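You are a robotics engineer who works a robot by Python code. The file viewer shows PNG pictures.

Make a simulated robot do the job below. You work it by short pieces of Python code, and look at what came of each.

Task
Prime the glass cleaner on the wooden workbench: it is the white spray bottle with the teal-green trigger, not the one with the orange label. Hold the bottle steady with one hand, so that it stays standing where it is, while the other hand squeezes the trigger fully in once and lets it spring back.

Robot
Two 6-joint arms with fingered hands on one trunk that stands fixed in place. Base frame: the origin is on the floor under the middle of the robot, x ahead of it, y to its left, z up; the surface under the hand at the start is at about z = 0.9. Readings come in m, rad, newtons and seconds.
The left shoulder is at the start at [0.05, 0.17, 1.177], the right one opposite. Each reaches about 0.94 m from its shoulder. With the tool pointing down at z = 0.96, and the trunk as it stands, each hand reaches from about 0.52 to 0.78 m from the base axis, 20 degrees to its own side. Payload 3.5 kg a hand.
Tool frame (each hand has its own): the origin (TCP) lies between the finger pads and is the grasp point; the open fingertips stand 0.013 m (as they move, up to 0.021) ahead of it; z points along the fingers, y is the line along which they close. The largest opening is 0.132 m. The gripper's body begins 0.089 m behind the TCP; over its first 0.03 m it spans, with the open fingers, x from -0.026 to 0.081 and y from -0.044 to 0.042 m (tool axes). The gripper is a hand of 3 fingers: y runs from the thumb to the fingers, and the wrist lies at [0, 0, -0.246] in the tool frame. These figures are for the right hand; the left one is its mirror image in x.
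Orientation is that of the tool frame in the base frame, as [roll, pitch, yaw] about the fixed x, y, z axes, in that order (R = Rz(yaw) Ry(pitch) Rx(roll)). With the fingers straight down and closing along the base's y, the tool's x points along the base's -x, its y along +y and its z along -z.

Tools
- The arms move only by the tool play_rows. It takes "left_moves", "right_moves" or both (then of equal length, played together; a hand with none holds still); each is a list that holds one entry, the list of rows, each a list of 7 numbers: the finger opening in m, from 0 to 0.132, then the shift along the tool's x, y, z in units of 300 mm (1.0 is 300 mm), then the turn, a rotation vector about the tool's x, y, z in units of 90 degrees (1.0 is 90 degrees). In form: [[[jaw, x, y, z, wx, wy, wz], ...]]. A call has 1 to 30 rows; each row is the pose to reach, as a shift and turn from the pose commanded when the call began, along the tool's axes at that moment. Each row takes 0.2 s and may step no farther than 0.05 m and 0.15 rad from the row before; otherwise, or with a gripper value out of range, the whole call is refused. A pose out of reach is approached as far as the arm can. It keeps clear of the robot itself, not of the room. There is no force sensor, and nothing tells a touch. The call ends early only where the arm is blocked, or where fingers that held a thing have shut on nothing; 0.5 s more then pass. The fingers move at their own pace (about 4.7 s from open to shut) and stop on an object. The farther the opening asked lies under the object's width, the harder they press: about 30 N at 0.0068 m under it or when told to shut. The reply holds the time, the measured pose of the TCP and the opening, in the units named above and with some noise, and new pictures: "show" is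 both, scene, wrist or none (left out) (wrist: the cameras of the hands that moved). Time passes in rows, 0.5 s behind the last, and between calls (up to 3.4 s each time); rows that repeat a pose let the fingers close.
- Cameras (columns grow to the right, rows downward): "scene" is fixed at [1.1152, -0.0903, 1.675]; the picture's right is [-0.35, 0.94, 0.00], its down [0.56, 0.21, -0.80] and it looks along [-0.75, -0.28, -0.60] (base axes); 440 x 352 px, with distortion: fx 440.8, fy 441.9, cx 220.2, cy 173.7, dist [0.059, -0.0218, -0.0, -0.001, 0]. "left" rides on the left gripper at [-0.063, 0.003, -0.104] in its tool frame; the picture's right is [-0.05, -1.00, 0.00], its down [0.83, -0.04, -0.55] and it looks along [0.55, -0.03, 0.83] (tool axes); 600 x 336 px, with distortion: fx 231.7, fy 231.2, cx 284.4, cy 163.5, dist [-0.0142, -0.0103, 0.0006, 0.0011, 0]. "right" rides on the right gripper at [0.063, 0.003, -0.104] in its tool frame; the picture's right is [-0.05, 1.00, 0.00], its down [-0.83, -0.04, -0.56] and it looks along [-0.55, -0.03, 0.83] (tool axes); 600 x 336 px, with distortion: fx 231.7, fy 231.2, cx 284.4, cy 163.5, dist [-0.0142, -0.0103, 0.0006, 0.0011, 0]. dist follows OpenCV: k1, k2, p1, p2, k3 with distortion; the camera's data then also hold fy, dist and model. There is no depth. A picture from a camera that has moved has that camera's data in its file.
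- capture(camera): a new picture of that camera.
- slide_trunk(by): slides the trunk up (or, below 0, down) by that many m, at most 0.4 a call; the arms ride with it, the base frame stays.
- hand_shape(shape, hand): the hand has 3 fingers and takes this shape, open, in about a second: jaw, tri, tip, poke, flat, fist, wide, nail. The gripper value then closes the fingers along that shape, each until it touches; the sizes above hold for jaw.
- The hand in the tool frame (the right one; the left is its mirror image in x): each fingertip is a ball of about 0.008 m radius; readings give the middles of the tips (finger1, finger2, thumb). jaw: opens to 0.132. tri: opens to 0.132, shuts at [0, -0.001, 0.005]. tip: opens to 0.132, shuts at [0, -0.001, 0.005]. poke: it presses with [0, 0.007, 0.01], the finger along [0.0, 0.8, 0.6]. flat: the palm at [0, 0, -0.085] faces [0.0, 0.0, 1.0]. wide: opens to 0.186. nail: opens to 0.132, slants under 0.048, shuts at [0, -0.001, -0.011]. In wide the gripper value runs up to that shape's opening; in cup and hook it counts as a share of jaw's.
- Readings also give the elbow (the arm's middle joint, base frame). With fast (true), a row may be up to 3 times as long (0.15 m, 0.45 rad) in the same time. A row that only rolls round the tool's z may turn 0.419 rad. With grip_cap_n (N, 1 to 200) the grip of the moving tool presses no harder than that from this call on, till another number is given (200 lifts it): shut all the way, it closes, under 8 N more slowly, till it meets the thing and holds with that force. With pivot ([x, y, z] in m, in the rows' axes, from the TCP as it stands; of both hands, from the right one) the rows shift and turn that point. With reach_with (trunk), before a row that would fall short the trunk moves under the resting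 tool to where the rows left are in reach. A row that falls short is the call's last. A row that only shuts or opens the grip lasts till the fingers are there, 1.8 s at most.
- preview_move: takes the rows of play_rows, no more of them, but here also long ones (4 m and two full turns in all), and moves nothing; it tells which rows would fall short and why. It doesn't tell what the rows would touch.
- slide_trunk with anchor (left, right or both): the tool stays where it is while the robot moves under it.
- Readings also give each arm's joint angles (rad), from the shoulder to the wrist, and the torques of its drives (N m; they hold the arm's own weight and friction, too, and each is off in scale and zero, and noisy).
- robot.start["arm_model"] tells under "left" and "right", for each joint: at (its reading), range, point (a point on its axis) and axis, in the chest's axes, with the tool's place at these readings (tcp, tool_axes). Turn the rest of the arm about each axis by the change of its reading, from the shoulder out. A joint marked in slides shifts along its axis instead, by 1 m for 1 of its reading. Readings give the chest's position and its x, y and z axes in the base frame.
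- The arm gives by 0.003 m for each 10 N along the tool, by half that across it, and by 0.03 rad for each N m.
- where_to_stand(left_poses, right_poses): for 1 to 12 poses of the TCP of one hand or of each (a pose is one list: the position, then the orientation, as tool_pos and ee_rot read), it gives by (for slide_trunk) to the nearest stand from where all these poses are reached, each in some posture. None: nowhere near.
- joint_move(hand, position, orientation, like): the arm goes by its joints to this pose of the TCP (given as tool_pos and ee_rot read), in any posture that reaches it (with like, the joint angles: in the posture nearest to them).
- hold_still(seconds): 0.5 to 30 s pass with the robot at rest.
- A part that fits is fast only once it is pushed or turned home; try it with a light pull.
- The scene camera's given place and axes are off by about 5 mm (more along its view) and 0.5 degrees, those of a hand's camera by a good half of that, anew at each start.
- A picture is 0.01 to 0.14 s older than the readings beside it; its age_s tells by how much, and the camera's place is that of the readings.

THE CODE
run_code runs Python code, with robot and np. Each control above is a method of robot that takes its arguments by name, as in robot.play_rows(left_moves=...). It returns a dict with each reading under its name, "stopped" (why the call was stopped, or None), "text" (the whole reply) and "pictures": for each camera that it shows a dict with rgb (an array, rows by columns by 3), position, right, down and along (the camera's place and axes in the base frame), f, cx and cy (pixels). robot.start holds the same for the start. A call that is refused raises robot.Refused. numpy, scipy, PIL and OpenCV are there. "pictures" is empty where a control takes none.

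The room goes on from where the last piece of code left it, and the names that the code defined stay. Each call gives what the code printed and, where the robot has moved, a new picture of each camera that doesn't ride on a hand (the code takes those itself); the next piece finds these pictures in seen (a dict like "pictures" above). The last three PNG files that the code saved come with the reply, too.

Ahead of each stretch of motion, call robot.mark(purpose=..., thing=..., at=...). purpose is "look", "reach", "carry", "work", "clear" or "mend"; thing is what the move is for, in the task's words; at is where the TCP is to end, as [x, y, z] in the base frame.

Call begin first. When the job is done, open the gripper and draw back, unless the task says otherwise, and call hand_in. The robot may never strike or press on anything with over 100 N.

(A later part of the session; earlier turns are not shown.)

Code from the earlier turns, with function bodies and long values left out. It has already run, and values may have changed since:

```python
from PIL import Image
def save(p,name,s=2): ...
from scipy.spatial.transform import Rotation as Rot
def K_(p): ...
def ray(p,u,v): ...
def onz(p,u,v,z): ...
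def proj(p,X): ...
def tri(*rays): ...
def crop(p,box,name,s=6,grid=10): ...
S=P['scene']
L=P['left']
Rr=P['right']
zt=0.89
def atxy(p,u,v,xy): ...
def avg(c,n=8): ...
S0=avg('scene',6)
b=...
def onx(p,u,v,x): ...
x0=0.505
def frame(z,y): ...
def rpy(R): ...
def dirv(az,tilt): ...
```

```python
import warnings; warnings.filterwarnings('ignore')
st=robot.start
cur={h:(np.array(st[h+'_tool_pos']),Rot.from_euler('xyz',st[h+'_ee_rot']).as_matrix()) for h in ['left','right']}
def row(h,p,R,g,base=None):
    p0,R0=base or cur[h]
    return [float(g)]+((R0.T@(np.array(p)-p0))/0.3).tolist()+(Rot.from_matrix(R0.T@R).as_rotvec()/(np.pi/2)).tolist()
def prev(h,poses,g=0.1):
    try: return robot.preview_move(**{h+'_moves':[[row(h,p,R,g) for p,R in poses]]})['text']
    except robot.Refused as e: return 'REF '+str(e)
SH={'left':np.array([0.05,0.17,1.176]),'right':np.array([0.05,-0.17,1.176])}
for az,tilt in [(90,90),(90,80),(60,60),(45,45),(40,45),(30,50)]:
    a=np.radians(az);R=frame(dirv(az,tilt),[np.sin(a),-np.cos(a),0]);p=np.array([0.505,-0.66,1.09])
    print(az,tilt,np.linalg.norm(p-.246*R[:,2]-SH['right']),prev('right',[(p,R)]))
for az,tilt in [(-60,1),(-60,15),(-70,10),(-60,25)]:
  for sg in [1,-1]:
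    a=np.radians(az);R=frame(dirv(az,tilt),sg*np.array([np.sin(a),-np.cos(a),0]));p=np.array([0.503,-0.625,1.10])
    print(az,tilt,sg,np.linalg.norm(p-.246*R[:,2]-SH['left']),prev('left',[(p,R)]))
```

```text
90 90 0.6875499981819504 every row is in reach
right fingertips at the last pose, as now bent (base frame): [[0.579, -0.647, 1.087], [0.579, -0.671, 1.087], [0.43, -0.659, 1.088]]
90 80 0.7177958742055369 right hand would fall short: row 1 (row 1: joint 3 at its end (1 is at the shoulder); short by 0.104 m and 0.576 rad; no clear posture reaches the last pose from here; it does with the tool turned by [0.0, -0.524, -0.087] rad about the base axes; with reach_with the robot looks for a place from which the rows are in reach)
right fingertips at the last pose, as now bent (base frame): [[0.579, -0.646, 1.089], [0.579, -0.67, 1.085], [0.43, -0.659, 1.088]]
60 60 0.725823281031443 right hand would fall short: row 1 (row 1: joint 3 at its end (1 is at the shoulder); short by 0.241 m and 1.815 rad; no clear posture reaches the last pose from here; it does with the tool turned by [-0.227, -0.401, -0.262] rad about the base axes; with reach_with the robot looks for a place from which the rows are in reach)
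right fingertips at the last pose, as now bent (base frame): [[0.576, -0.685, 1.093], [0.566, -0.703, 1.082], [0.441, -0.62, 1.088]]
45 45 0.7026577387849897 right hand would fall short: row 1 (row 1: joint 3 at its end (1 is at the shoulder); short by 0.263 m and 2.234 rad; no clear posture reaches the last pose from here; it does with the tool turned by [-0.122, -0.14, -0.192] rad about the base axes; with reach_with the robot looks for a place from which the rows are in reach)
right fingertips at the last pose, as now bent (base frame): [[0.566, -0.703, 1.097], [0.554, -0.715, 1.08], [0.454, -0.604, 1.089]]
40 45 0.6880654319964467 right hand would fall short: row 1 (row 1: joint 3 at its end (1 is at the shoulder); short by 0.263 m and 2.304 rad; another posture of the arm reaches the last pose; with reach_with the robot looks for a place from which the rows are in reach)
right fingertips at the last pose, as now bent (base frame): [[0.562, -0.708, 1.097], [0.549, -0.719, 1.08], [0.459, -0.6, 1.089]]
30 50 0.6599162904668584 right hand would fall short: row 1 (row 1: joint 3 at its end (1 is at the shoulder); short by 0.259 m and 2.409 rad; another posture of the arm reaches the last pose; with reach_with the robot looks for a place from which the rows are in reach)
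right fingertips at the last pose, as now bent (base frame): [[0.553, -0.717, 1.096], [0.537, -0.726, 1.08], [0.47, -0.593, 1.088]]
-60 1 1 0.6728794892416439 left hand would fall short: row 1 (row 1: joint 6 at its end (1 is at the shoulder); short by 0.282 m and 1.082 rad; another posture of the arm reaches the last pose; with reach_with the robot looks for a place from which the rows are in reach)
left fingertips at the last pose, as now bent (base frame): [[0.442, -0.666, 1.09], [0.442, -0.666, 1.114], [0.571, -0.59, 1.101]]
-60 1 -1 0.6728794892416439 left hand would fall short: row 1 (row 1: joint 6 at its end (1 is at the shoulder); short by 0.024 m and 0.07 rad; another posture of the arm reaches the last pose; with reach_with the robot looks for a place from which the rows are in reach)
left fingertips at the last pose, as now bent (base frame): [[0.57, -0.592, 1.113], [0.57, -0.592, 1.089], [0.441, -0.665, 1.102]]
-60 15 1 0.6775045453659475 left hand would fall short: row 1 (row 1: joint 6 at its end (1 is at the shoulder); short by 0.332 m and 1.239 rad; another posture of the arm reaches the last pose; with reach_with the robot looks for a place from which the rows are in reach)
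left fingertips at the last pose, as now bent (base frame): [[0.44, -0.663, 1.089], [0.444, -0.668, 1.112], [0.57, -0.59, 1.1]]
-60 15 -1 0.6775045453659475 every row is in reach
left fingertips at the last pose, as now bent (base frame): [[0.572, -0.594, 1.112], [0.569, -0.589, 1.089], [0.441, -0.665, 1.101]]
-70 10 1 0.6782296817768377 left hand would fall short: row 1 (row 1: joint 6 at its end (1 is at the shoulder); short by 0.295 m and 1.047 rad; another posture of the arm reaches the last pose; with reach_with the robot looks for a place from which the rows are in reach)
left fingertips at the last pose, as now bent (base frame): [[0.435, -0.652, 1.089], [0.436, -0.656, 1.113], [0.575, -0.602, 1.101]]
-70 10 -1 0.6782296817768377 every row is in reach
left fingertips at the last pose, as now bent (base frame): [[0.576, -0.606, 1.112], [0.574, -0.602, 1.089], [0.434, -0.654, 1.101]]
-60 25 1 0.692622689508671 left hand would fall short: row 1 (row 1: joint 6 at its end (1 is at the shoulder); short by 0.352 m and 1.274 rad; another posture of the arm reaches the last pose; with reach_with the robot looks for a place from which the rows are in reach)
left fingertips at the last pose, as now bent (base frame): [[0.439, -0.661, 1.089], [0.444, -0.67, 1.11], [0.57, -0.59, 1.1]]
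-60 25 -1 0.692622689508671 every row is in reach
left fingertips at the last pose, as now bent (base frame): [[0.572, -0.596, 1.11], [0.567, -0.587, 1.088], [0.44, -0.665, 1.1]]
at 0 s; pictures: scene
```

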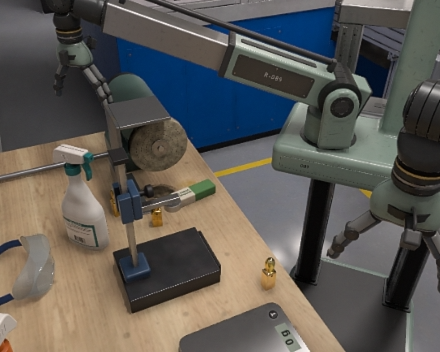

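```python
robot.mark(purpose='reach',thing='glass cleaner spray bottle',at=[0.505,-0.659,1.093])
r=robot.slide_trunk(by=0.045); print(r['text'])
r=robot.hand_shape(shape='poke',hand='left'); print(r['text'])
last=r
L1=avg('left',3);R1=avg('right',4);S1=avg('scene',4)
save(L1,'a.png');save(R1,'b.png');crop(S1,(300,100,440,300),'c.png',5)
```

```text
clock: 1.1
left_tool_pos: [0.6225, -0.0135, 1.2362]
left_ee_rot: [3.14, 0.001, 3.141]
left_grip_width: 0.1318
left_shape: jaw
left_fingertips: [[-0.0121, 0.0738, 0.0054], [0.0118, 0.0737, 0.0043], [-0.0003, -0.0752, 0.004]]
left_joint angles: [-0.309, 1.983, 0.0, 0.236, -0.002, -1.983, 1.88]
left_joint torques: [0.24, 14.63, -0.86, 10.56, -0.05, -0.07, 0.09]
left_elbow: [0.5365, 0.0157, 1.442]
right_tool_pos: [0.2549, -0.7888, 1.1861]
right_ee_rot: [3.139, -0.001, 3.139]
right_grip_width: 0.1322
right_shape: jaw
right_fingertips: [[0.0117, 0.0743, 0.0051], [-0.0129, 0.0742, 0.0055], [0.0002, -0.0751, 0.0039]]
right_joint angles: [1.251, 1.887, 0.0, 0.265, 0.0, -1.888, -2.82]
right_joint torques: [0.68, 21.82, 0.16, 5.98, -0.01, 0.03, -0.07]
right_elbow: [0.2255, -0.7013, 1.4039]
trunk travel left (down, up): [-0.707, 0.003]
chest position: [0.0006, -0.001, 1.2205]
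chest axes: [[1.0, 0.0, 0.0001], [0.0, 1.0, 0.0009], [-0.0001, -0.0009, 1.0]]
clock: 2.7
left_tool_pos: [0.6233, -0.0135, 1.2373]
left_ee_rot: [3.14, 0.001, 3.141]
left_grip_width: 0.0
left_shape: poke
left_fingertips: [[-0.0122, 0.0151, -0.0193], [0.0127, 0.0154, -0.019], [0.0001, 0.0264, -0.0152]]
left_joint angles: [-0.309, 1.984, 0.0, 0.236, -0.002, -1.983, 1.88]
left_joint torques: [-0.11, 14.3, -0.38, 10.12, -0.13, 0.06, 0.05]
left_elbow: [0.5379, 0.016, 1.4436]
right_tool_pos: [0.2558, -0.7888, 1.1864]
right_ee_rot: [3.139, -0.001, 3.139]
right_grip_width: 0.1322
right_shape: jaw
right_fingertips: [[0.0117, 0.0743, 0.0051], [-0.0129, 0.0742, 0.0055], [0.0002, -0.0751, 0.0039]]
right_joint angles: [1.25, 1.888, 0.0, 0.265, 0.0, -1.888, -2.82]
right_joint torques: [0.31, 21.13, 0.18, 5.8, 0.0, 0.14, -0.04]
right_elbow: [0.2246, -0.6968, 1.4048]
trunk travel left (down, up): [-0.707, 0.003]
chest position: [0.0006, -0.001, 1.2205]
chest axes: [[1.0, 0.0, 0.0001], [0.0, 1.0, 0.0009], [-0.0001, -0.0009, 1.0]]
at 3 s; pictures: scene, a.png, b.png, c.png
```

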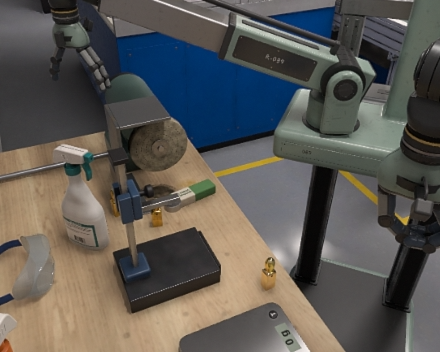

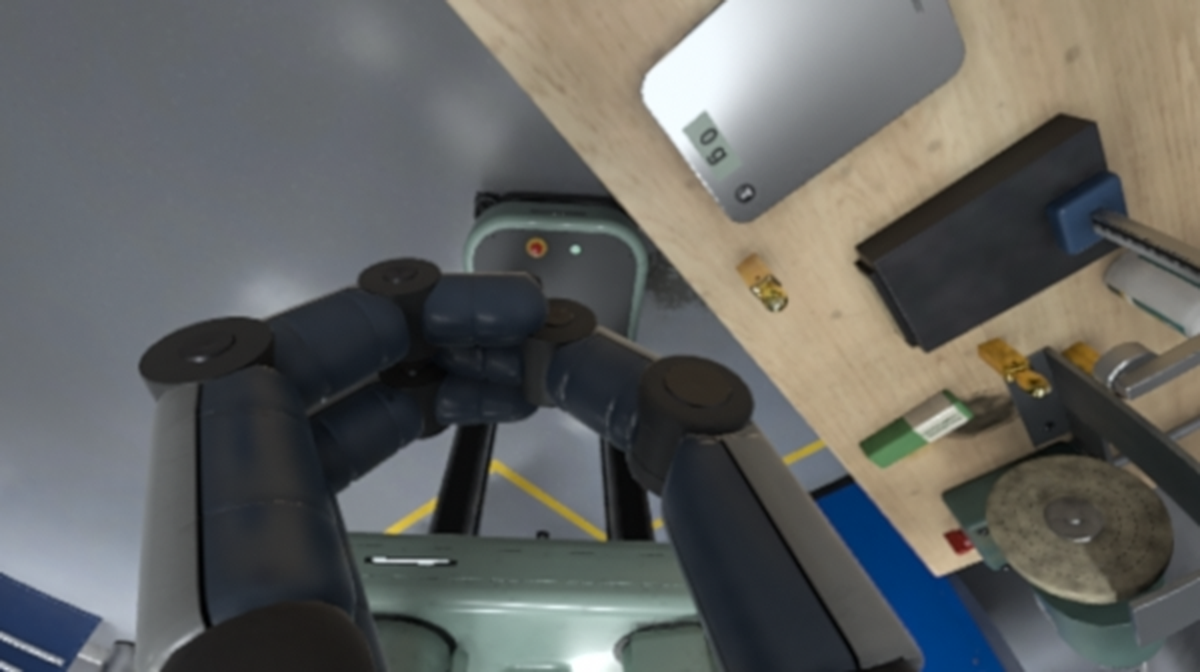

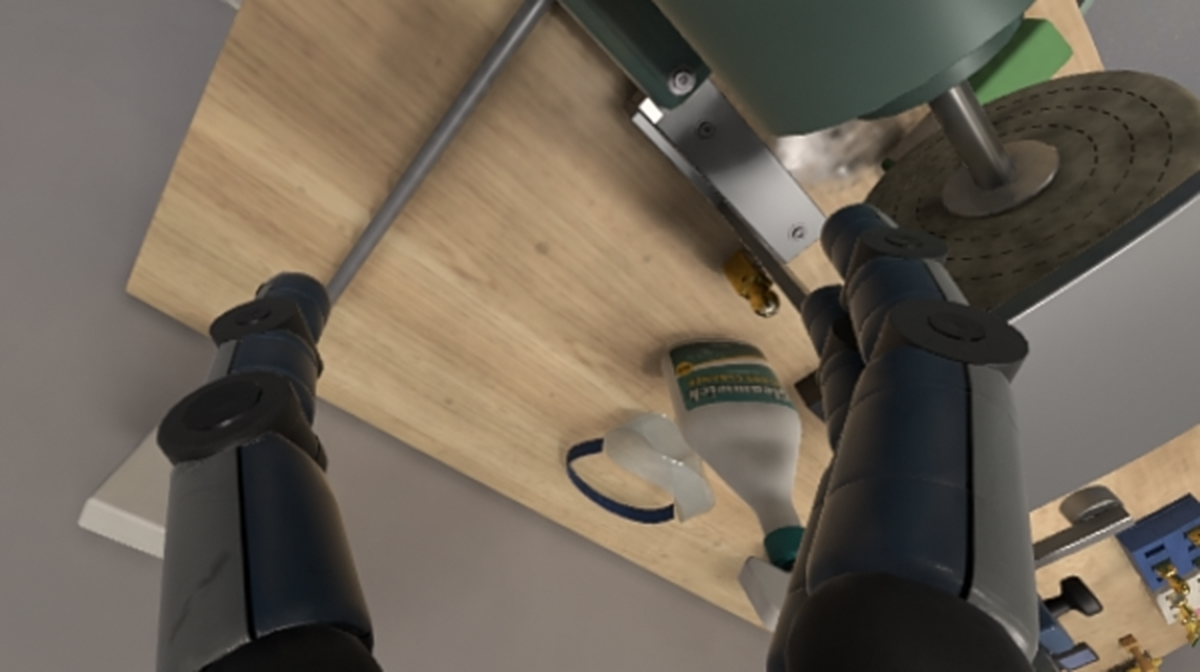

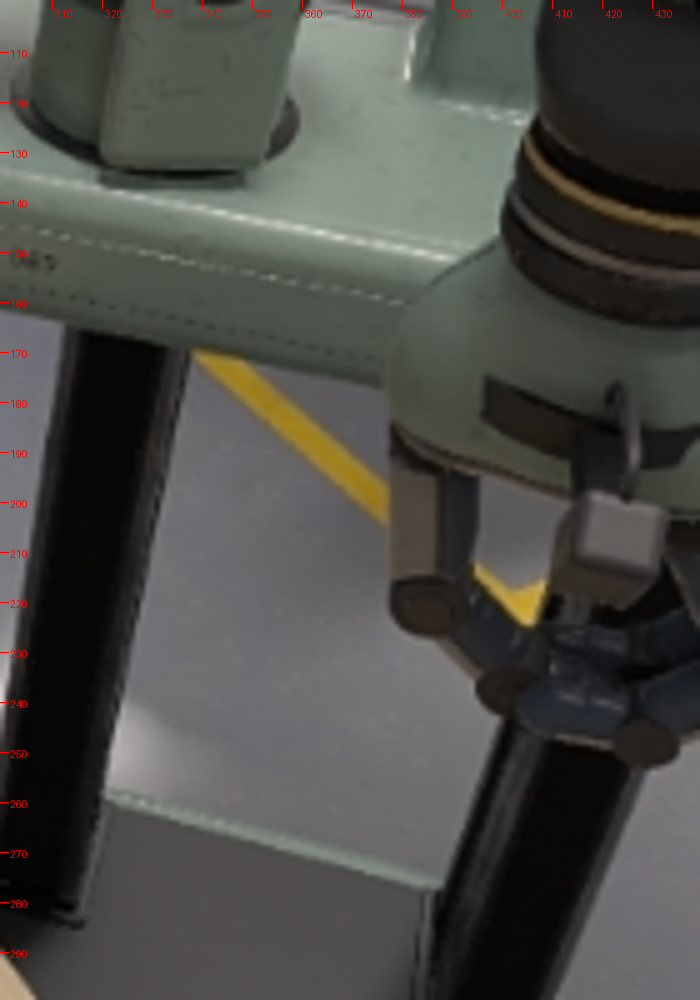

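```python
L1=avg('left',2);save(L1,'a.png')
print(robot.preview_move(left_moves=[[[0,0,0,0,0,0,0]]])['text'])
crop(R1,(325,160,425,325),'b.png',7)
for X in [(0.505,-0.659,1.106),(0.505,-0.659,1.124),(0.505,-0.659,1.003),(0.492,-0.6933,1.129)]: print(X,proj(R1,X))
```

```text
every row is in reach
left fingertips at the last pose, as now bent (base frame): [[0.635, 0.003, 1.257], [0.611, 0.003, 1.257], [0.623, 0.014, 1.253]]
(0.505, -0.659, 1.106) [[385.9152 270.2678]]
(0.505, -0.659, 1.124) [[390.6882 282.7019]]
(0.505, -0.659, 1.003) [[364.9416 216.0084]]
(0.492, -0.6933, 1.129) [[367.602 282.051]]
at 3 s; pictures: scene, a.png, b.png
```

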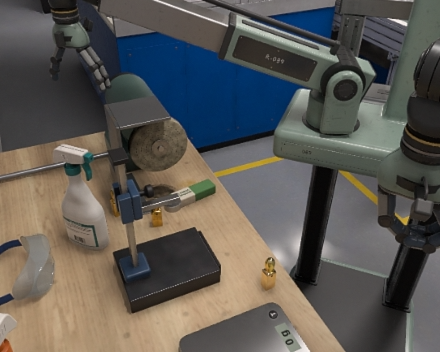

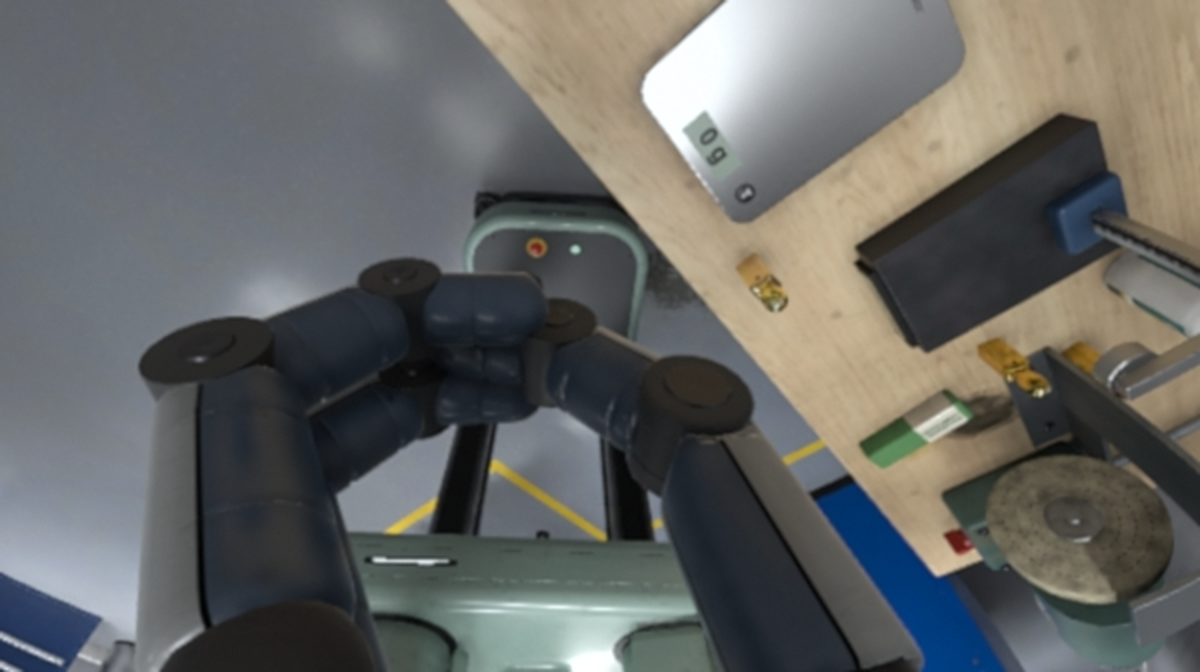

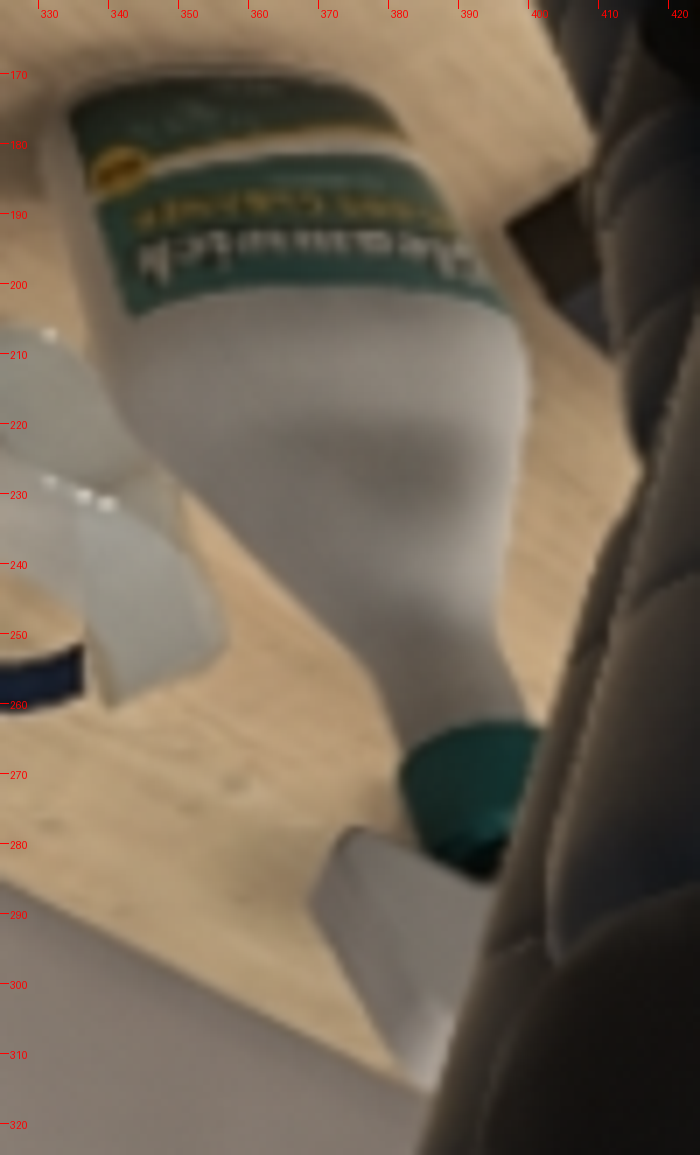

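```python
from PIL import ImageDraw
def pose(r,h): return np.array(r[h+'_tool_pos']),Rot.from_euler('xyz',r[h+'_ee_rot']).as_matrix()
def tips(r,h):
    p,R=pose(r,h); return p+np.array(r[h+'_fingertips'])@R.T
def over(p,box,name,s,balls=(),lines=(),grid=10):
    crop(p,box,name,s,grid); im=Image.open(name); d=ImageDraw.Draw(im)
    T=lambda uv:[((u-box[0]+.5)*s,(v-box[1]+.5)*s) for u,v in uv]
    for X,rad in balls:
        v=np.array(X)-p['position'];v/=np.linalg.norm(v);a=np.cross(v,[0.1,0.2,1]);a/=np.linalg.norm(a);b=np.cross(v,a)
        t=np.linspace(0,2*np.pi,30)[:,None]
        d.line(T(proj(p,X+rad*(np.cos(t)*a+np.sin(t)*b))),fill='yellow')
    for l in lines: d.line(T(proj(p,np.array(l))),fill='magenta')
    im.save(name); return im
def hcat(ims,name):
    W=sum(i.width for i in ims);H=max(i.height for i in ims);o=Image.new('RGB',(W,H));x=0
    for i in ims:o.paste(i,(x,0));x+=i.width
    o.save(name)
hcat([over(S0,(45,60,120,115),'t.png',9,[(t,.008) for t in tips(st,'right')]),over(S1,(45,50,120,105),'t.png',9,[(t,.008) for t in tips(last,'right')])],'a.png')
over(R1,(100,80,480,200),'b.png',4,[(t,.008) for t in tips(last,'right')],grid=20)
over(L,(100,80,480,200),'c.png',4,[(t,.008) for t in tips(st,'left')],grid=20)
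print(tri(ray(S1,72.6,170.5),ray(R1,392.5,270)),tri(ray(S1,74.7,180),ray(R1,386.5,253.5)))
```

```text
(array([ 0.5058, -0.654 ,  1.108 ]), [0.0044, 0.0044]) (array([ 0.5055, -0.6539,  1.0822]), [0.0052, 0.0052])
at 3 s; pictures: a.png, b.png, c.png
```

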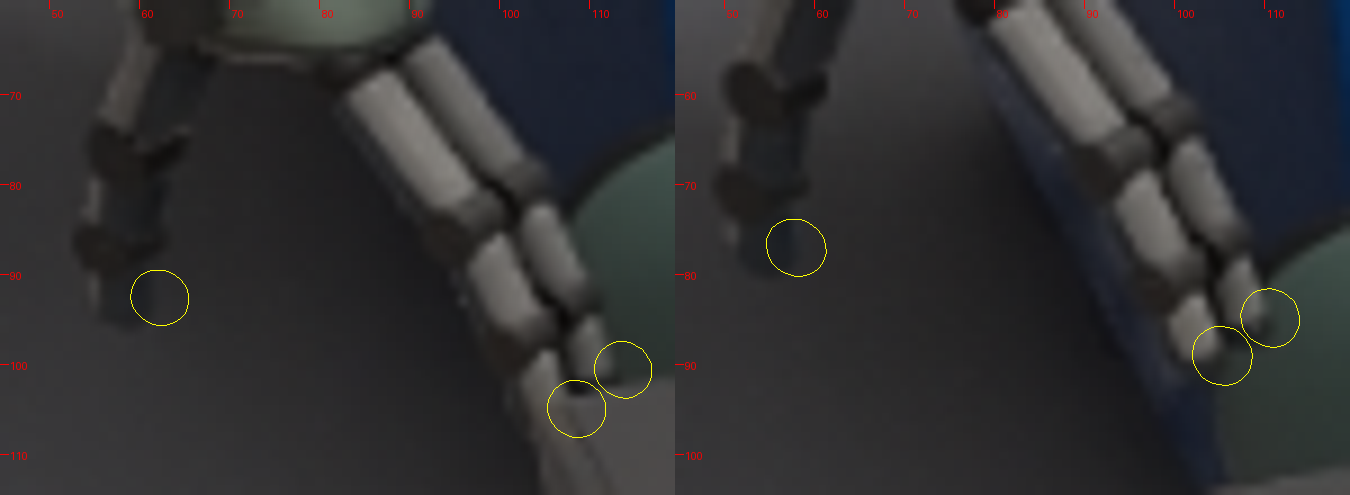

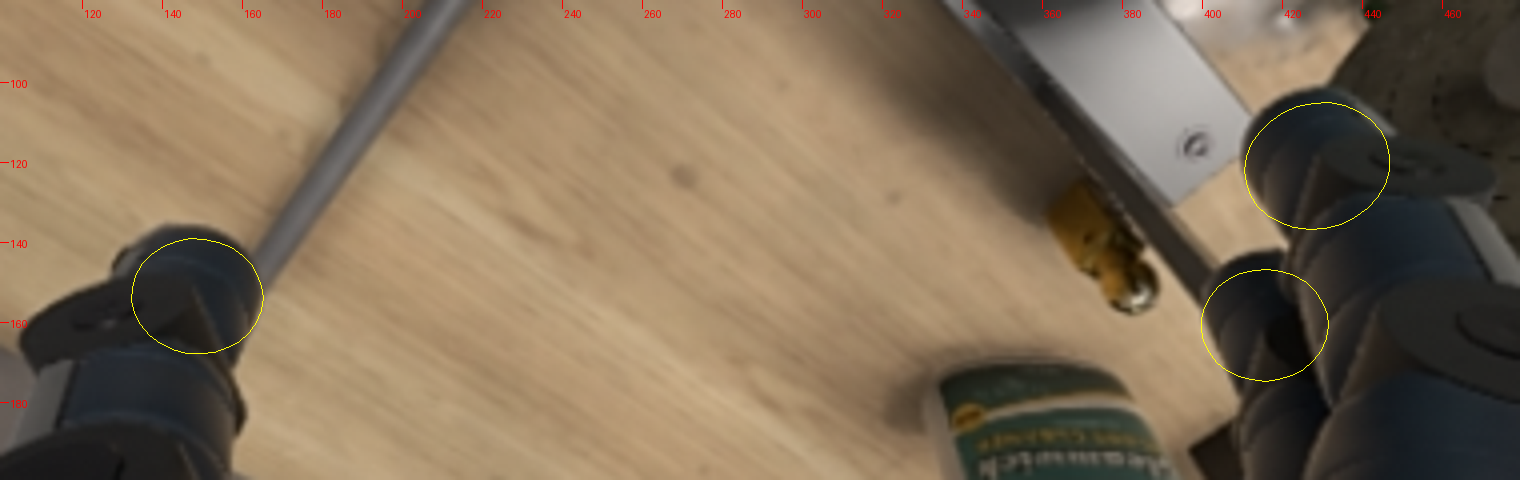

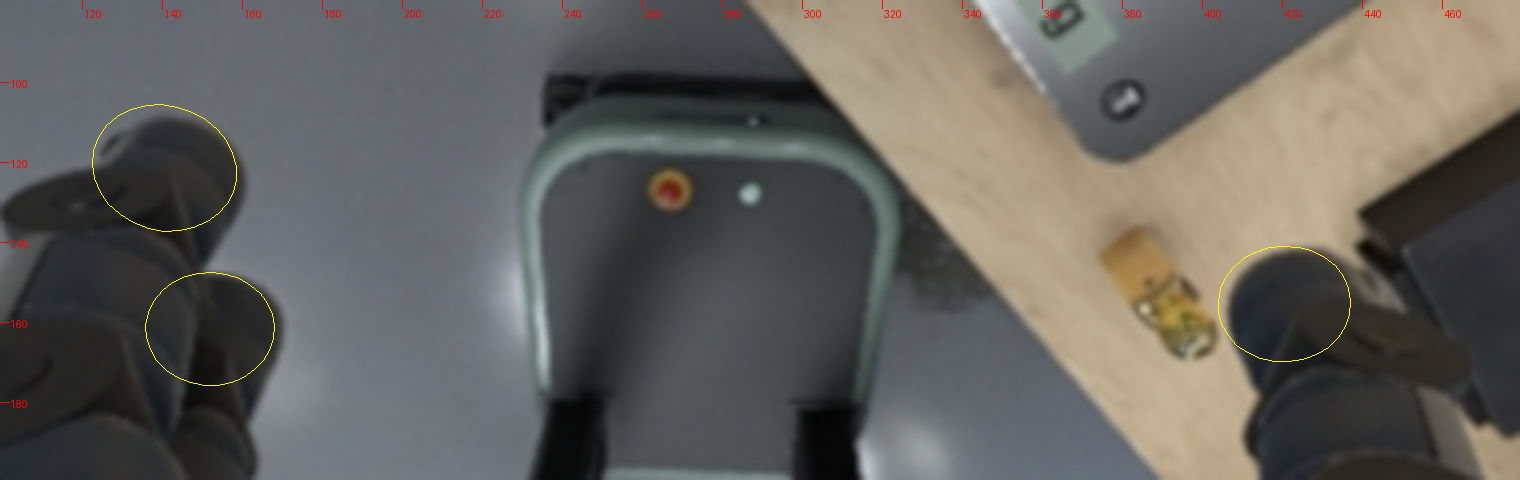

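```python
def fixS(p): q=dict(p); q['cx']=220.2-4.0; return q
def fixR(p): q=dict(p); q['position']=p['position']+0.0018*p['down']+0.0004*p['right']; return q
def fixL(p): q=dict(p); q['position']=p['position']-0.0008*p['down']-0.0011*p['right']; return q
Sc=fixS(S1)
print(tri(ray(Sc,72.6,170.5),ray(fixR(R1),392.5,270)),tri(ray(Sc,74.7,180),ray(fixR(R1),386.5,253.5)))
from scipy.optimize import least_squares
from scipy.interpolate import CubicSpline, PchipInterpolator
from scipy.spatial.transform import RotationSpline
AM=st['arm_model']; chest=np.array(last['chest position'])
def fk(h,q):
    m=AM[h];p=np.array(m['tcp']);R=np.array(m['tool_axes']).T
    for i in [6,5,4,3,1,0]:
        a=np.array(m['axis'][i]);d=q[i]-m['at'][i];o=np.array(m['point'][i])
        if m['slides'][i]: p=p+a*d
        else: M=Rot.from_rotvec(a*d).as_matrix();p=o+M@(p-o);R=M@R
    return p+chest,R
def ik(h,p,R,q0):
    def f(q):
        a,B=fk(h,q);return np.r_[a-p,0.3*Rot.from_matrix(B@R.T).as_rotvec(),1e-4*(q-q0)]
    return least_squares(f,q0).x
def seg(a,b,r,n=12): return [(np.array(a)+(np.array(b)-np.array(a))*t,r) for t in np.linspace(0,1,n)]
def body(h,p,R,g):
    sh=np.array([0.05,0.17 if h=='left' else -0.17,chest[2]]);T=lambda v:p+R@np.array(v);w=T([0,0,-.246]);sx=-1 if h=='left' else 1
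    B=seg(sh+(w-sh)*.1,w,.05,25)+[(w,.06)]+seg(w,T([0,0,-.14]),.04,5)+seg(T([0,-.018,-.112]),T([0,.018,-.112]),.028,3)+[(T([sx*.066,0,-.11]),.02)]
    for x,s in [(.012,1),(-.012,1),(0,-1)]:
        tip=[x,s*(g/2+.008),.005];mid=[x,s*((g/2+.008+.035)/2+.01),-.042]
        B+=seg(T([x,s*.035,-.09]),T(mid),.011,6)+seg(T(mid),T(tip),.009,7)
    return np.array([np.r_[c,r] for c,r in B])
def arr(B): return np.array([np.r_[c,r] for c,r in B])
bx,by=0.502,-0.650
hc=[np.array(v) for v in [(0.285,-0.705,1.155),(0.21,-0.60,1.155),(0.30,-0.512,1.155),(0.388,-0.603,1.155)]]
OB={'post':arr(seg((.571,-.482,.93),(.571,-.482,1.23),.022,20)+seg((.571,-.482,1.11),(.517,-.394,1.11),.03)+[(np.array([.528,-.451,1.13]),.02)]),
 'hood':arr(sum([seg(hc[0]+(hc[1]-hc[0])*t,hc[3]+(hc[2]-hc[3])*t,.008,16) for t in np.linspace(0,1,14)],[])+seg(hc[3],(0.388,-0.603,.9),.008,25)),
 'head':arr(seg((bx,by-.025,1.153),(bx,by+.043,1.153),.015)+seg((bx,by,1.08),(bx,by,1.13),.015))}
def dist(A,B): return (np.linalg.norm(A[:,None,:3]-B[None,:,:3],axis=2)-A[:,None,3]-B[None,:,3]).min()
def path(keys,n,ts=None):
    ts=np.linspace(0,1,len(keys)) if ts is None else ts
    cs=CubicSpline(ts,[k[0] for k in keys],bc_type='natural');rs=RotationSpline(ts,Rot.from_matrix([k[1] for k in keys]))
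    u=np.arange(1,n+1)/n; s=0.35*u+0.65*(3*u*u-2*u**3)
    return [(cs(t),rs(t).as_matrix(),float(np.interp(t,ts,[k[2] for k in keys]))) for t in s]
def Lf(az,tilt): a=np.radians(az); return frame(dirv(az,tilt),[-np.sin(a),np.cos(a),0])
def Rd(yaz): a=np.radians(yaz); return frame([0,0,-1],[np.cos(a),np.sin(a),0])
def check(PL,PR):
    q={h:np.array(last[h+'_joint angles']) for h in ['left','right']}
    for i,(l,r_) in enumerate(zip(PL,PR)):
        q['left']=ik('left',l[0],l[1],q['left']);q['right']=ik('right',r_[0],r_[1],q['right'])
        A=body('left',*l);B=body('right',*r_)
        print(i,'L',l[0].round(3),q['left'][3:].round(3),[round(dist(A,o),3) for o in OB.values()],'R',r_[0].round(3),q['right'][[3,5]].round(3),[round(dist(B,o),3) for o in OB.values()],'LR',round(dist(A,B),3))
cur={h:pose(last,h) for h in ['left','right']}
RL=Lf(-70,17); gL=0.045
f_up=np.array([-0.012,gL/2+0.008,0.005])
standby=np.array([bx,by+0.043+0.008+0.05,1.11])-RL@f_up
PL=path([(cur['left'][0],cur['left'][1],.132),(np.array([0.455,-0.33,1.18]),Lf(-62,52),gL),(standby,RL,gL)],22,[0,.58,1])
PR=path([(cur['right'][0],cur['right'][1],.132),(np.array([0.365,-0.715,1.207]),Rd(45),.12),(np.array([bx-0.008,by+0.012,1.198]),Rd(0),.10)],22)
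np.set_printoptions(legacy='1.25')
check(PL,PR)
print('final')
G=(np.array([bx,by,1.095]),Rd(0),.028)
check([(standby-[0,d,0],RL,gL) for d in [0,.03,.05,.06,.07,.08,.09]],[G]*7)
```

```text
(array([ 0.5042, -0.6505,  1.1084]), [0.0, 0.0]) (array([ 0.504 , -0.6502,  1.0825]), [0.0007, 0.0007])
0 L [ 0.616 -0.024  1.236] [ 0.227  0.003 -1.963  1.866] [0.296, 0.509, 0.504] R [ 0.26  -0.786  1.188] [ 0.265 -1.889] [0.339, 0.014, 0.209] LR 0.276
1 L [ 0.605 -0.039  1.234] [ 0.214  0.01  -1.936  1.844] [0.281, 0.49, 0.489] R [ 0.266 -0.782  1.189] [ 0.264 -1.892] [0.331, 0.013, 0.2] LR 0.271
2 L [ 0.592 -0.058  1.231] [ 0.2    0.019 -1.903  1.814] [0.262, 0.467, 0.47] R [ 0.273 -0.777  1.191] [ 0.262 -1.895] [0.322, 0.015, 0.189] LR 0.266
3 L [ 0.577 -0.08   1.228] [ 0.184  0.028 -1.863  1.776] [0.242, 0.441, 0.45] R [ 0.281 -0.771  1.193] [ 0.26  -1.899] [0.311, 0.016, 0.177] LR 0.259
4 L [ 0.561 -0.104  1.225] [ 0.168  0.038 -1.816  1.73 ] [0.22, 0.413, 0.427] R [ 0.29  -0.765  1.195] [ 0.258 -1.903] [0.299, 0.019, 0.163] LR 0.25
5 L [ 0.544 -0.131  1.221] [ 0.151  0.048 -1.762  1.678] [0.198, 0.383, 0.404] R [ 0.301 -0.757  1.198] [ 0.257 -1.908] [0.286, 0.022, 0.148] LR 0.24
6 L [ 0.526 -0.16   1.217] [ 0.137  0.06  -1.701  1.62 ] [0.177, 0.352, 0.381] R [ 0.312 -0.75   1.2  ] [ 0.255 -1.912] [0.271, 0.026, 0.133] LR 0.228
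7 L [ 0.509 -0.191  1.211] [ 0.124  0.073 -1.631  1.559] [0.156, 0.321, 0.357] R [ 0.324 -0.741  1.202] [ 0.253 -1.916] [0.256, 0.031, 0.117] LR 0.215
8 L [ 0.492 -0.222  1.205] [ 0.113  0.088 -1.553  1.497] [0.137, 0.29, 0.333] R [ 0.337 -0.733  1.204] [ 0.252 -1.92 ] [0.241, 0.038, 0.101] LR 0.201
9 L [ 0.478 -0.255  1.199] [ 0.105  0.106 -1.467  1.436] [0.118, 0.259, 0.308] R [ 0.351 -0.724  1.206] [ 0.251 -1.922] [0.227, 0.045, 0.085] LR 0.185
10 L [ 0.466 -0.287  1.191] [ 0.1    0.128 -1.37   1.38 ] [0.101, 0.23, 0.283] R [ 0.365 -0.715  1.207] [ 0.25  -1.924] [0.212, 0.052, 0.07] LR 0.17
11 L [ 0.457 -0.319  1.183] [ 0.098  0.152 -1.264  1.332] [0.074, 0.202, 0.256] R [ 0.38  -0.706  1.207] [ 0.25  -1.925] [0.196, 0.06, 0.056] LR 0.155
12 L [ 0.452 -0.351  1.174] [ 0.099  0.181 -1.149  1.293] [0.049, 0.175, 0.228] R [ 0.394 -0.697  1.207] [ 0.25  -1.924] [0.181, 0.059, 0.044] LR 0.141
13 L [ 0.45  -0.382  1.164] [ 0.102  0.213 -1.026  1.261] [0.027, 0.151, 0.2] R [ 0.409 -0.688  1.207] [ 0.251 -1.923] [0.168, 0.057, 0.034] LR 0.128
14 L [ 0.45  -0.411  1.154] [ 0.109  0.251 -0.901  1.23 ] [0.013, 0.131, 0.173] R [ 0.423 -0.679  1.206] [ 0.252 -1.921] [0.156, 0.056, 0.026] LR 0.111
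15 L [ 0.452 -0.439  1.144] [ 0.117  0.296 -0.778  1.196] [0.014, 0.114, 0.146] R [ 0.437 -0.671  1.204] [ 0.253 -1.919] [0.145, 0.055, 0.022] LR 0.097
16 L [ 0.455 -0.465  1.134] [ 0.128  0.352 -0.663  1.151] [0.014, 0.099, 0.121] R [ 0.45  -0.664  1.203] [ 0.254 -1.916] [0.136, 0.054, 0.021] LR 0.089
17 L [ 0.458 -0.489  1.125] [ 0.141  0.421 -0.559  1.091] [0.014, 0.087, 0.098] R [ 0.462 -0.657  1.202] [ 0.256 -1.913] [0.129, 0.053, 0.023] LR 0.085
18 L [ 0.462 -0.509  1.117] [ 0.154  0.508 -0.472  1.01 ] [0.011, 0.075, 0.08] R [ 0.472 -0.651  1.201] [ 0.258 -1.91 ] [0.123, 0.053, 0.027] LR 0.086
19 L [ 0.466 -0.527  1.11 ] [ 0.167  0.611 -0.404  0.911] [0.014, 0.062, 0.065] R [ 0.481 -0.645  1.2  ] [ 0.259 -1.908] [0.115, 0.053, 0.032] LR 0.087
20 L [ 0.468 -0.541  1.104] [ 0.178  0.722 -0.355  0.802] [0.018, 0.054, 0.055] R [ 0.489 -0.641  1.199] [ 0.261 -1.905] [0.106, 0.053, 0.036] LR 0.087
21 L [ 0.471 -0.552  1.1  ] [ 0.187  0.823 -0.324  0.701] [0.021, 0.049, 0.048] R [ 0.494 -0.638  1.198] [ 0.262 -1.904] [0.1, 0.054, 0.04] LR 0.087
final
0 L [ 0.471 -0.552  1.1  ] [ 0.187  0.823 -0.324  0.701] [0.021, 0.049, 0.048] R [ 0.502 -0.65   1.095] [ 0.25  -1.751] [0.081, 0.07, -0.002] LR 0.067
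1 L [ 0.471 -0.582  1.1  ] [ 0.211  0.761 -0.307  0.768] [0.033, 0.032, 0.027] R [ 0.502 -0.65   1.095] [ 0.25  -1.751] [0.081, 0.07, -0.002] LR 0.044
2 L [ 0.471 -0.602  1.1  ] [ 0.228  0.718 -0.298  0.814] [0.041, 0.019, 0.02] R [ 0.502 -0.65   1.095] [ 0.25  -1.751] [0.081, 0.07, -0.002] LR 0.028
3 L [ 0.471 -0.612  1.1  ] [ 0.237  0.697 -0.293  0.837] [0.046, 0.013, 0.017] R [ 0.502 -0.65   1.095] [ 0.25  -1.751] [0.081, 0.07, -0.002] LR 0.022
4 L [ 0.471 -0.622  1.1  ] [ 0.245  0.675 -0.289  0.86 ] [0.051, 0.01, 0.007] R [ 0.502 -0.65   1.095] [ 0.25  -1.751] [0.081, 0.07, -0.002] LR 0.015
5 L [ 0.471 -0.632  1.1  ] [ 0.254  0.653 -0.285  0.883] [0.052, 0.008, -0.003] R [ 0.502 -0.65   1.095] [ 0.25  -1.751] [0.081, 0.07, -0.002] LR 0.011
6 L [ 0.471 -0.642  1.1  ] [ 0.263  0.632 -0.281  0.907] [0.054, 0.007, -0.013] R [ 0.502 -0.65   1.095] [ 0.25  -1.751] [0.081, 0.07, -0.002] LR 0.007
at 3 s; pictures: none, as the robot has not moved
```

```python
bx,by=0.504,-0.650
crop(L1,(460,130,600,336),'a.png',5);crop(R1,(490,80,600,336),'b.png',4)
print('arm tip',tri(ray(Sc,178,196),ray(fixL(L1),560,193),ray(fixR(R1),564,257)))
print('hood corner',tri(ray(Sc,170,117),ray(fixL(L1),566,301)))
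OB['head']=arr(seg((bx,by-.025,1.153),(bx,by+.043,1.153),.015)+seg((bx,by,1.08),(bx,by,1.13),.015)+seg((bx,by-.01,1.055),(bx,by+.01,1.055),.019))
def Lf(az,tilt,roll=0):
    a=np.radians(az); return frame(dirv(az,tilt),[-np.sin(a),np.cos(a),0])@Rot.from_euler('z',roll,degrees=True).as_matrix()
print(Lf(-64,15,35))
BG=body('right',np.array([bx,by,1.095]),Rd(0),.028)
for az in [-58,-62,-66]:
  for tilt in [12,18]:
    for g in [.016,.03]:
      for roll in [20,35]:
        R=Lf(az,tilt,roll);f=np.array([-0.012,g/2+0.008,0.005]);out=[]
        for y in [.10,.05,.028]:
            p=np.array([bx,by+y,1.11])-R@f;A=body('left',p,R,g);out.append([round(dist(A,o),3) for o in list(OB.values())+[BG]])
        print(az,tilt,g,roll,out,ik('left',p,R,np.array([-1,1.5,0,.25,.3,-.3,1.5]))[3:].round(2))
```

```text
arm tip (array([ 0.5008, -0.4024,  1.1066]), [0.0012, 0.0008, 0.0014])
hood corner (array([ 0.3135, -0.5067,  1.1663]), [0.0013, 0.0013])
[[ 0.4226  0.8013  0.4234]
 [ 0.442   0.2257 -0.8682]
 [-0.7912  0.554  -0.2588]]
-58 12 0.016 20 [[0.02, 0.07, 0.047, 0.062], [0.046, 0.037, 0.019, 0.022], [0.058, 0.026, 0.004, 0.0]] [ 0.25 -0.61 -0.12  1.85]
-58 12 0.016 35 [[0.014, 0.072, 0.047, 0.067], [0.042, 0.038, 0.018, 0.027], [0.056, 0.023, 0.004, 0.006]] [ 0.25 -0.58 -0.11  1.55]
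-58 12 0.03 20 [[0.025, 0.062, 0.047, 0.06], [0.052, 0.027, 0.019, 0.019], [0.065, 0.017, 0.004, 0.002]] [ 0.25 -0.7  -0.12  1.93]
-58 12 0.03 35 [[0.02, 0.066, 0.047, 0.066], [0.048, 0.032, 0.018, 0.026], [0.062, 0.017, 0.004, 0.007]] [ 0.25 -0.67 -0.11  1.64]
-58 18 0.016 20 [[0.017, 0.071, 0.047, 0.044], [0.045, 0.037, 0.018, 0.024], [0.059, 0.026, 0.004, 0.002]] [ 0.25 -0.27 -0.25  1.5 ]
-58 18 0.016 35 [[0.013, 0.073, 0.047, 0.048], [0.042, 0.039, 0.017, 0.029], [0.056, 0.025, 0.004, 0.008]] [ 0.25 -0.25 -0.24  1.22]
-58 18 0.03 20 [[0.023, 0.063, 0.047, 0.041], [0.051, 0.027, 0.018, 0.022], [0.065, 0.017, 0.004, 0.004]] [ 0.25 -0.31 -0.25  1.55]
-58 18 0.03 35 [[0.018, 0.067, 0.047, 0.047], [0.047, 0.033, 0.017, 0.029], [0.062, 0.019, 0.004, 0.01]] [ 0.25 -0.29 -0.24  1.26]
-62 12 0.016 20 [[0.015, 0.075, 0.047, 0.072], [0.037, 0.041, 0.019, 0.024], [0.05, 0.031, 0.004, 0.002]] [ 0.25  0.26 -0.1   0.96]
-62 12 0.016 35 [[0.009, 0.08, 0.047, 0.072], [0.035, 0.045, 0.018, 0.029], [0.048, 0.03, 0.004, 0.007]] [ 0.25  0.34 -0.1   0.62]
-62 12 0.03 20 [[0.021, 0.067, 0.047, 0.07], [0.044, 0.031, 0.019, 0.022], [0.057, 0.022, 0.004, 0.004]] [ 0.25  0.17 -0.09  1.05]
-62 12 0.03 35 [[0.015, 0.074, 0.047, 0.072], [0.041, 0.04, 0.018, 0.028], [0.054, 0.024, 0.004, 0.009]] [ 0.25  0.27 -0.09  0.68]
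-62 18 0.016 20 [[0.012, 0.076, 0.047, 0.056], [0.038, 0.041, 0.018, 0.026], [0.051, 0.03, 0.004, 0.004]] [ 0.25  0.1  -0.24  1.11]
-62 18 0.016 35 [[0.008, 0.08, 0.047, 0.061], [0.035, 0.046, 0.017, 0.029], [0.048, 0.032, 0.004, 0.009]] [ 0.25  0.13 -0.24  0.82]
-62 18 0.03 20 [[0.018, 0.067, 0.047, 0.053], [0.044, 0.031, 0.018, 0.025], [0.057, 0.022, 0.004, 0.006]] [ 0.25  0.07 -0.24  1.15]
-62 18 0.03 35 [[0.012, 0.074, 0.047, 0.059], [0.041, 0.04, 0.017, 0.029], [0.054, 0.026, 0.004, 0.011]] [ 0.25  0.1  -0.23  0.85]
-66 12 0.016 20 [[0.01, 0.08, 0.047, 0.072], [0.029, 0.044, 0.019, 0.026], [0.039, 0.035, 0.004, 0.004]] [ 0.25  0.89 -0.15  0.32]
-66 12 0.016 35 [[0.004, 0.088, 0.047, 0.072], [0.027, 0.053, 0.018, 0.029], [0.035, 0.038, 0.004, 0.009]] [ 0.25  0.93 -0.16  0.01]
-66 12 0.03 20 [[0.016, 0.07, 0.047, 0.072], [0.036, 0.035, 0.019, 0.025], [0.045, 0.026, 0.004, 0.006]] [ 0.25  0.87 -0.14  0.34]
-66 12 0.03 35 [[0.01, 0.079, 0.047, 0.072], [0.033, 0.045, 0.018, 0.029], [0.039, 0.033, 0.004, 0.01]] [ 0.25  0.93 -0.15  0.01]
-66 18 0.016 20 [[0.007, 0.081, 0.047, 0.067], [0.03, 0.045, 0.018, 0.028], [0.043, 0.035, 0.004, 0.006]] [ 0.25  0.45 -0.27  0.75]
-66 18 0.016 35 [[0.002, 0.087, 0.047, 0.07], [0.027, 0.053, 0.017, 0.029], [0.038, 0.039, 0.004, 0.011]] [ 0.25  0.48 -0.27  0.46]
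-66 18 0.03 20 [[0.012, 0.07, 0.047, 0.065], [0.036, 0.035, 0.018, 0.027], [0.049, 0.026, 0.004, 0.009]] [ 0.25  0.42 -0.26  0.78]
-66 18 0.03 35 [[0.007, 0.08, 0.047, 0.071], [0.033, 0.046, 0.017, 0.029], [0.043, 0.033, 0.004, 0.012]] [ 0.25  0.46 -0.26  0.48]
at 3 s; pictures: a.png, b.png
```

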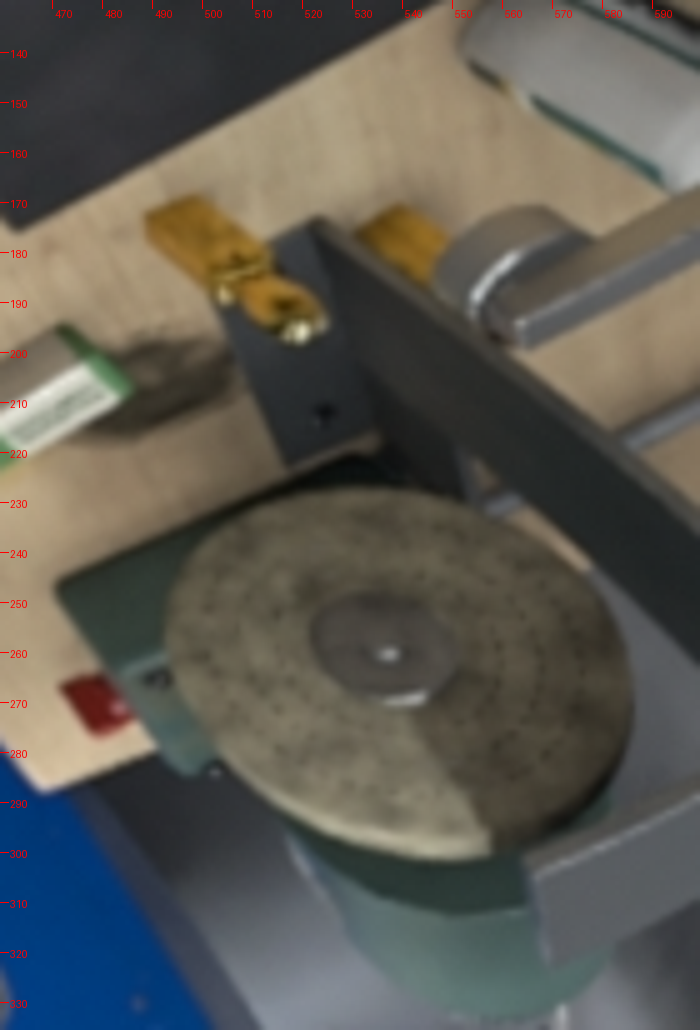

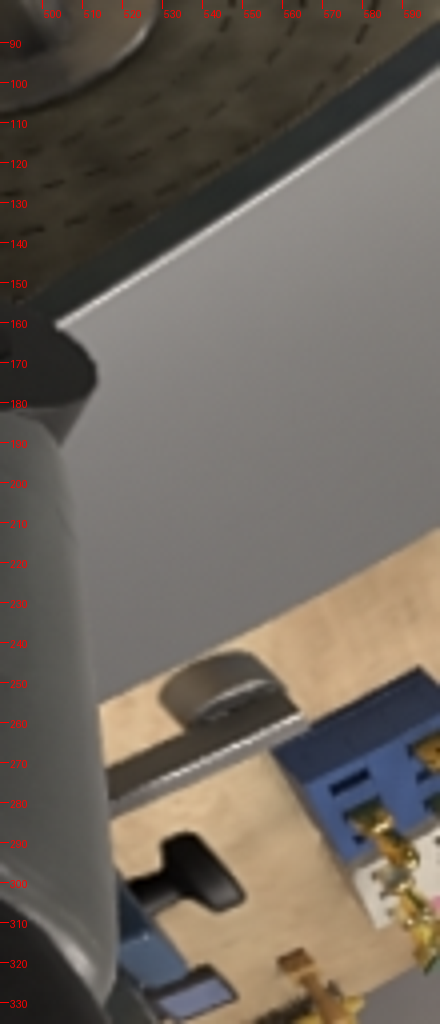

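```python
hc=[onz(Sc,*uv,1.166)-[0,0,.006] for uv in [(105,103),(153,95),(170,117),(117,127)]];print(hc)
pb=onz(Sc,134.5,264,0.95);print(pb,atxy(Sc,117,154,pb[:2]))
OB['post']=arr(seg((pb[0],pb[1],.93),(pb[0],pb[1],1.23),.022,20)+seg((pb[0],pb[1],1.09),(pb[0],pb[1],1.13),.038,3)+seg((.56,-.465,1.10),(.509,-.411,1.095),.02)+[(np.array([.52,-.46,1.12]),.02)])
OB['hood']=arr(sum([seg(hc[0]+(hc[1]-hc[0])*t,hc[3]+(hc[2]-hc[3])*t,.007,16) for t in np.linspace(0,1,14)],[])+seg(hc[3],(hc[3][0],hc[3][1],.9),.007,25))
RL=Lf(-60,18,33); gL=0.03
f_up=np.array([-0.012,gL/2+0.008,0.005])
standby=np.array([bx-0.018,by+0.098,1.118])-RL@f_up
PL=path([(cur['left'][0],cur['left'][1],gL),(np.array([0.445,-0.33,1.20]),Lf(-52,50,12),gL),(standby,RL,gL)],22,[0,.58,1])
PR=path([(cur['right'][0],cur['right'][1],.132),(np.array([0.275,-0.768,1.205]),Rd(80),.128),(np.array([0.37,-0.708,1.215]),Rd(43),.115),(np.array([bx-0.008,by+0.010,1.198]),Rd(0),.09)],22,[0,.15,.52,1])
check(PL,PR)
G=(np.array([bx,by,1.095]),Rd(0),.028)
check([(standby,RL,gL)]+[(np.array([bx,by+y,1.11])-RL@f_up,RL,gL) for y in [.06,.04,.028]],[G]*4)
rl=[row('left',*k) for k in PL];rr=[row('right',*k) for k in PR]
print(robot.preview_move(left_moves=[rl],right_moves=[rr])['text'])
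```

```text
[array([ 0.3051, -0.6844,  1.16  ]), array([ 0.2251, -0.5953,  1.16  ]), array([ 0.3107, -0.5076,  1.16  ]), array([ 0.3935, -0.5986,  1.16  ])]
[ 0.5722 -0.4821  0.95  ] [ 0.572  -0.4818  1.235 ]
0 L [ 0.615 -0.024  1.237] [ 0.226 -0.002 -1.963  1.865] [0.374, 0.532, 0.543] R [ 0.258 -0.786  1.189] [ 0.265 -1.891] [0.331, 0.034, 0.213] LR 0.275
1 L [ 0.604 -0.039  1.237] [ 0.213 -0.    -1.937  1.844] [0.357, 0.513, 0.527] R [ 0.261 -0.782  1.193] [ 0.264 -1.897] [0.326, 0.031, 0.208] LR 0.271
2 L [ 0.59  -0.058  1.236] [ 0.198  0.002 -1.904  1.816] [0.337, 0.489, 0.507] R [ 0.265 -0.778  1.197] [ 0.262 -1.904] [0.32, 0.029, 0.202] LR 0.265
3 L [ 0.574 -0.08   1.236] [ 0.182  0.005 -1.865  1.782] [0.314, 0.462, 0.485] R [ 0.27  -0.772  1.202] [ 0.26  -1.911] [0.312, 0.027, 0.194] LR 0.258
4 L [ 0.557 -0.105  1.235] [ 0.164  0.009 -1.818  1.742] [0.288, 0.431, 0.461] R [ 0.278 -0.766  1.206] [ 0.258 -1.919] [0.303, 0.028, 0.184] LR 0.248
5 L [ 0.538 -0.132  1.233] [ 0.147  0.012 -1.765  1.696] [0.262, 0.399, 0.437] R [ 0.287 -0.758  1.21 ] [ 0.256 -1.926] [0.291, 0.03, 0.17] LR 0.238
6 L [ 0.519 -0.161  1.231] [ 0.131  0.015 -1.703  1.646] [0.236, 0.366, 0.408] R [ 0.299 -0.75   1.213] [ 0.254 -1.931] [0.277, 0.032, 0.154] LR 0.225
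7 L [ 0.501 -0.191  1.228] [ 0.117  0.016 -1.633  1.593] [0.21, 0.333, 0.379] R [ 0.314 -0.741  1.215] [ 0.252 -1.935] [0.26, 0.035, 0.136] LR 0.21
8 L [ 0.483 -0.223  1.224] [ 0.106  0.017 -1.553  1.537] [0.186, 0.299, 0.35] R [ 0.33  -0.731  1.216] [ 0.251 -1.937] [0.243, 0.04, 0.117] LR 0.194
9 L [ 0.468 -0.255  1.219] [ 0.096  0.015 -1.462  1.48 ] [0.163, 0.264, 0.321] R [ 0.347 -0.721  1.216] [ 0.25  -1.938] [0.226, 0.046, 0.097] LR 0.177
10 L [ 0.456 -0.287  1.212] [ 0.09   0.012 -1.361  1.424] [0.141, 0.23, 0.292] R [ 0.364 -0.711  1.215] [ 0.25  -1.938] [0.209, 0.053, 0.078] LR 0.159
11 L [ 0.447 -0.319  1.203] [ 0.087  0.006 -1.249  1.372] [0.122, 0.198, 0.263] R [ 0.381 -0.702  1.214] [ 0.25  -1.936] [0.192, 0.061, 0.062] LR 0.14
12 L [ 0.442 -0.351  1.193] [ 0.087 -0.003 -1.128  1.326] [0.098, 0.169, 0.234] R [ 0.398 -0.693  1.213] [ 0.251 -1.933] [0.177, 0.06, 0.048] LR 0.118
13 L [ 0.44  -0.381  1.181] [ 0.091 -0.016 -1.     1.287] [0.074, 0.143, 0.206] R [ 0.413 -0.684  1.211] [ 0.252 -1.93 ] [0.164, 0.058, 0.037] LR 0.089
14 L [ 0.442 -0.41   1.169] [ 0.097 -0.03  -0.87   1.253] [0.054, 0.118, 0.175] R [ 0.428 -0.676  1.209] [ 0.253 -1.926] [0.152, 0.057, 0.029] LR 0.066
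15 L [ 0.445 -0.438  1.156] [ 0.107 -0.044 -0.743  1.223] [0.041, 0.099, 0.147] R [ 0.442 -0.669  1.207] [ 0.255 -1.922] [0.143, 0.056, 0.025] LR 0.049
16 L [ 0.449 -0.463  1.143] [ 0.118 -0.055 -0.624  1.193] [0.023, 0.086, 0.12] R [ 0.454 -0.662  1.205] [ 0.257 -1.918] [0.134, 0.056, 0.023] LR 0.041
17 L [ 0.454 -0.486  1.131] [ 0.132 -0.061 -0.515  1.162] [0.017, 0.079, 0.097] R [ 0.466 -0.656  1.203] [ 0.259 -1.914] [0.128, 0.056, 0.024] LR 0.04
18 L [ 0.459 -0.507  1.121] [ 0.145 -0.058 -0.42   1.125] [0.017, 0.075, 0.077] R [ 0.476 -0.651  1.202] [ 0.26 -1.91] [0.123, 0.056, 0.026] LR 0.046
19 L [ 0.463 -0.524  1.111] [ 0.158 -0.043 -0.341  1.08 ] [0.015, 0.067, 0.062] R [ 0.484 -0.646  1.2  ] [ 0.262 -1.907] [0.115, 0.056, 0.03] LR 0.055
20 L [ 0.466 -0.538  1.104] [ 0.17  -0.015 -0.279  1.028] [0.016, 0.057, 0.05] R [ 0.491 -0.643  1.199] [ 0.264 -1.904] [0.107, 0.056, 0.033] LR 0.06
21 L [ 0.469 -0.548  1.098] [ 0.179  0.021 -0.236  0.972] [0.019, 0.05, 0.044] R [ 0.496 -0.64   1.198] [ 0.265 -1.903] [0.101, 0.056, 0.036] LR 0.062
0 L [ 0.469 -0.548  1.098] [ 0.179  0.021 -0.236  0.972] [0.019, 0.05, 0.044] R [ 0.504 -0.65   1.095] [ 0.251 -1.751] [0.081, 0.07, -0.002] LR 0.035
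1 L [ 0.487 -0.586  1.09 ] [ 0.221 -0.002 -0.228  0.997] [0.026, 0.036, 0.022] R [ 0.504 -0.65   1.095] [ 0.251 -1.751] [0.081, 0.07, -0.002] LR 0.037
2 L [ 0.487 -0.606  1.09 ] [ 0.239 -0.065 -0.231  1.063] [0.04, 0.024, 0.013] R [ 0.504 -0.65   1.095] [ 0.251 -1.751] [0.081, 0.07, -0.002] LR 0.02
3 L [ 0.487 -0.618  1.09 ] [ 0.249 -0.101 -0.233  1.1  ] [0.047, 0.016, 0.004] R [ 0.504 -0.65   1.095] [ 0.251 -1.751] [0.081, 0.07, -0.002] LR 0.01
every row is in reach
left fingertips at the last pose, as now bent (base frame): [[0.468, -0.533, 1.123], [0.476, -0.522, 1.104], [0.483, -0.528, 1.118]]
right fingertips at the last pose, as now bent (base frame): [[0.569, -0.626, 1.195], [0.569, -0.65, 1.195], [0.42, -0.638, 1.196]]
at 3 s; pictures: scene
```

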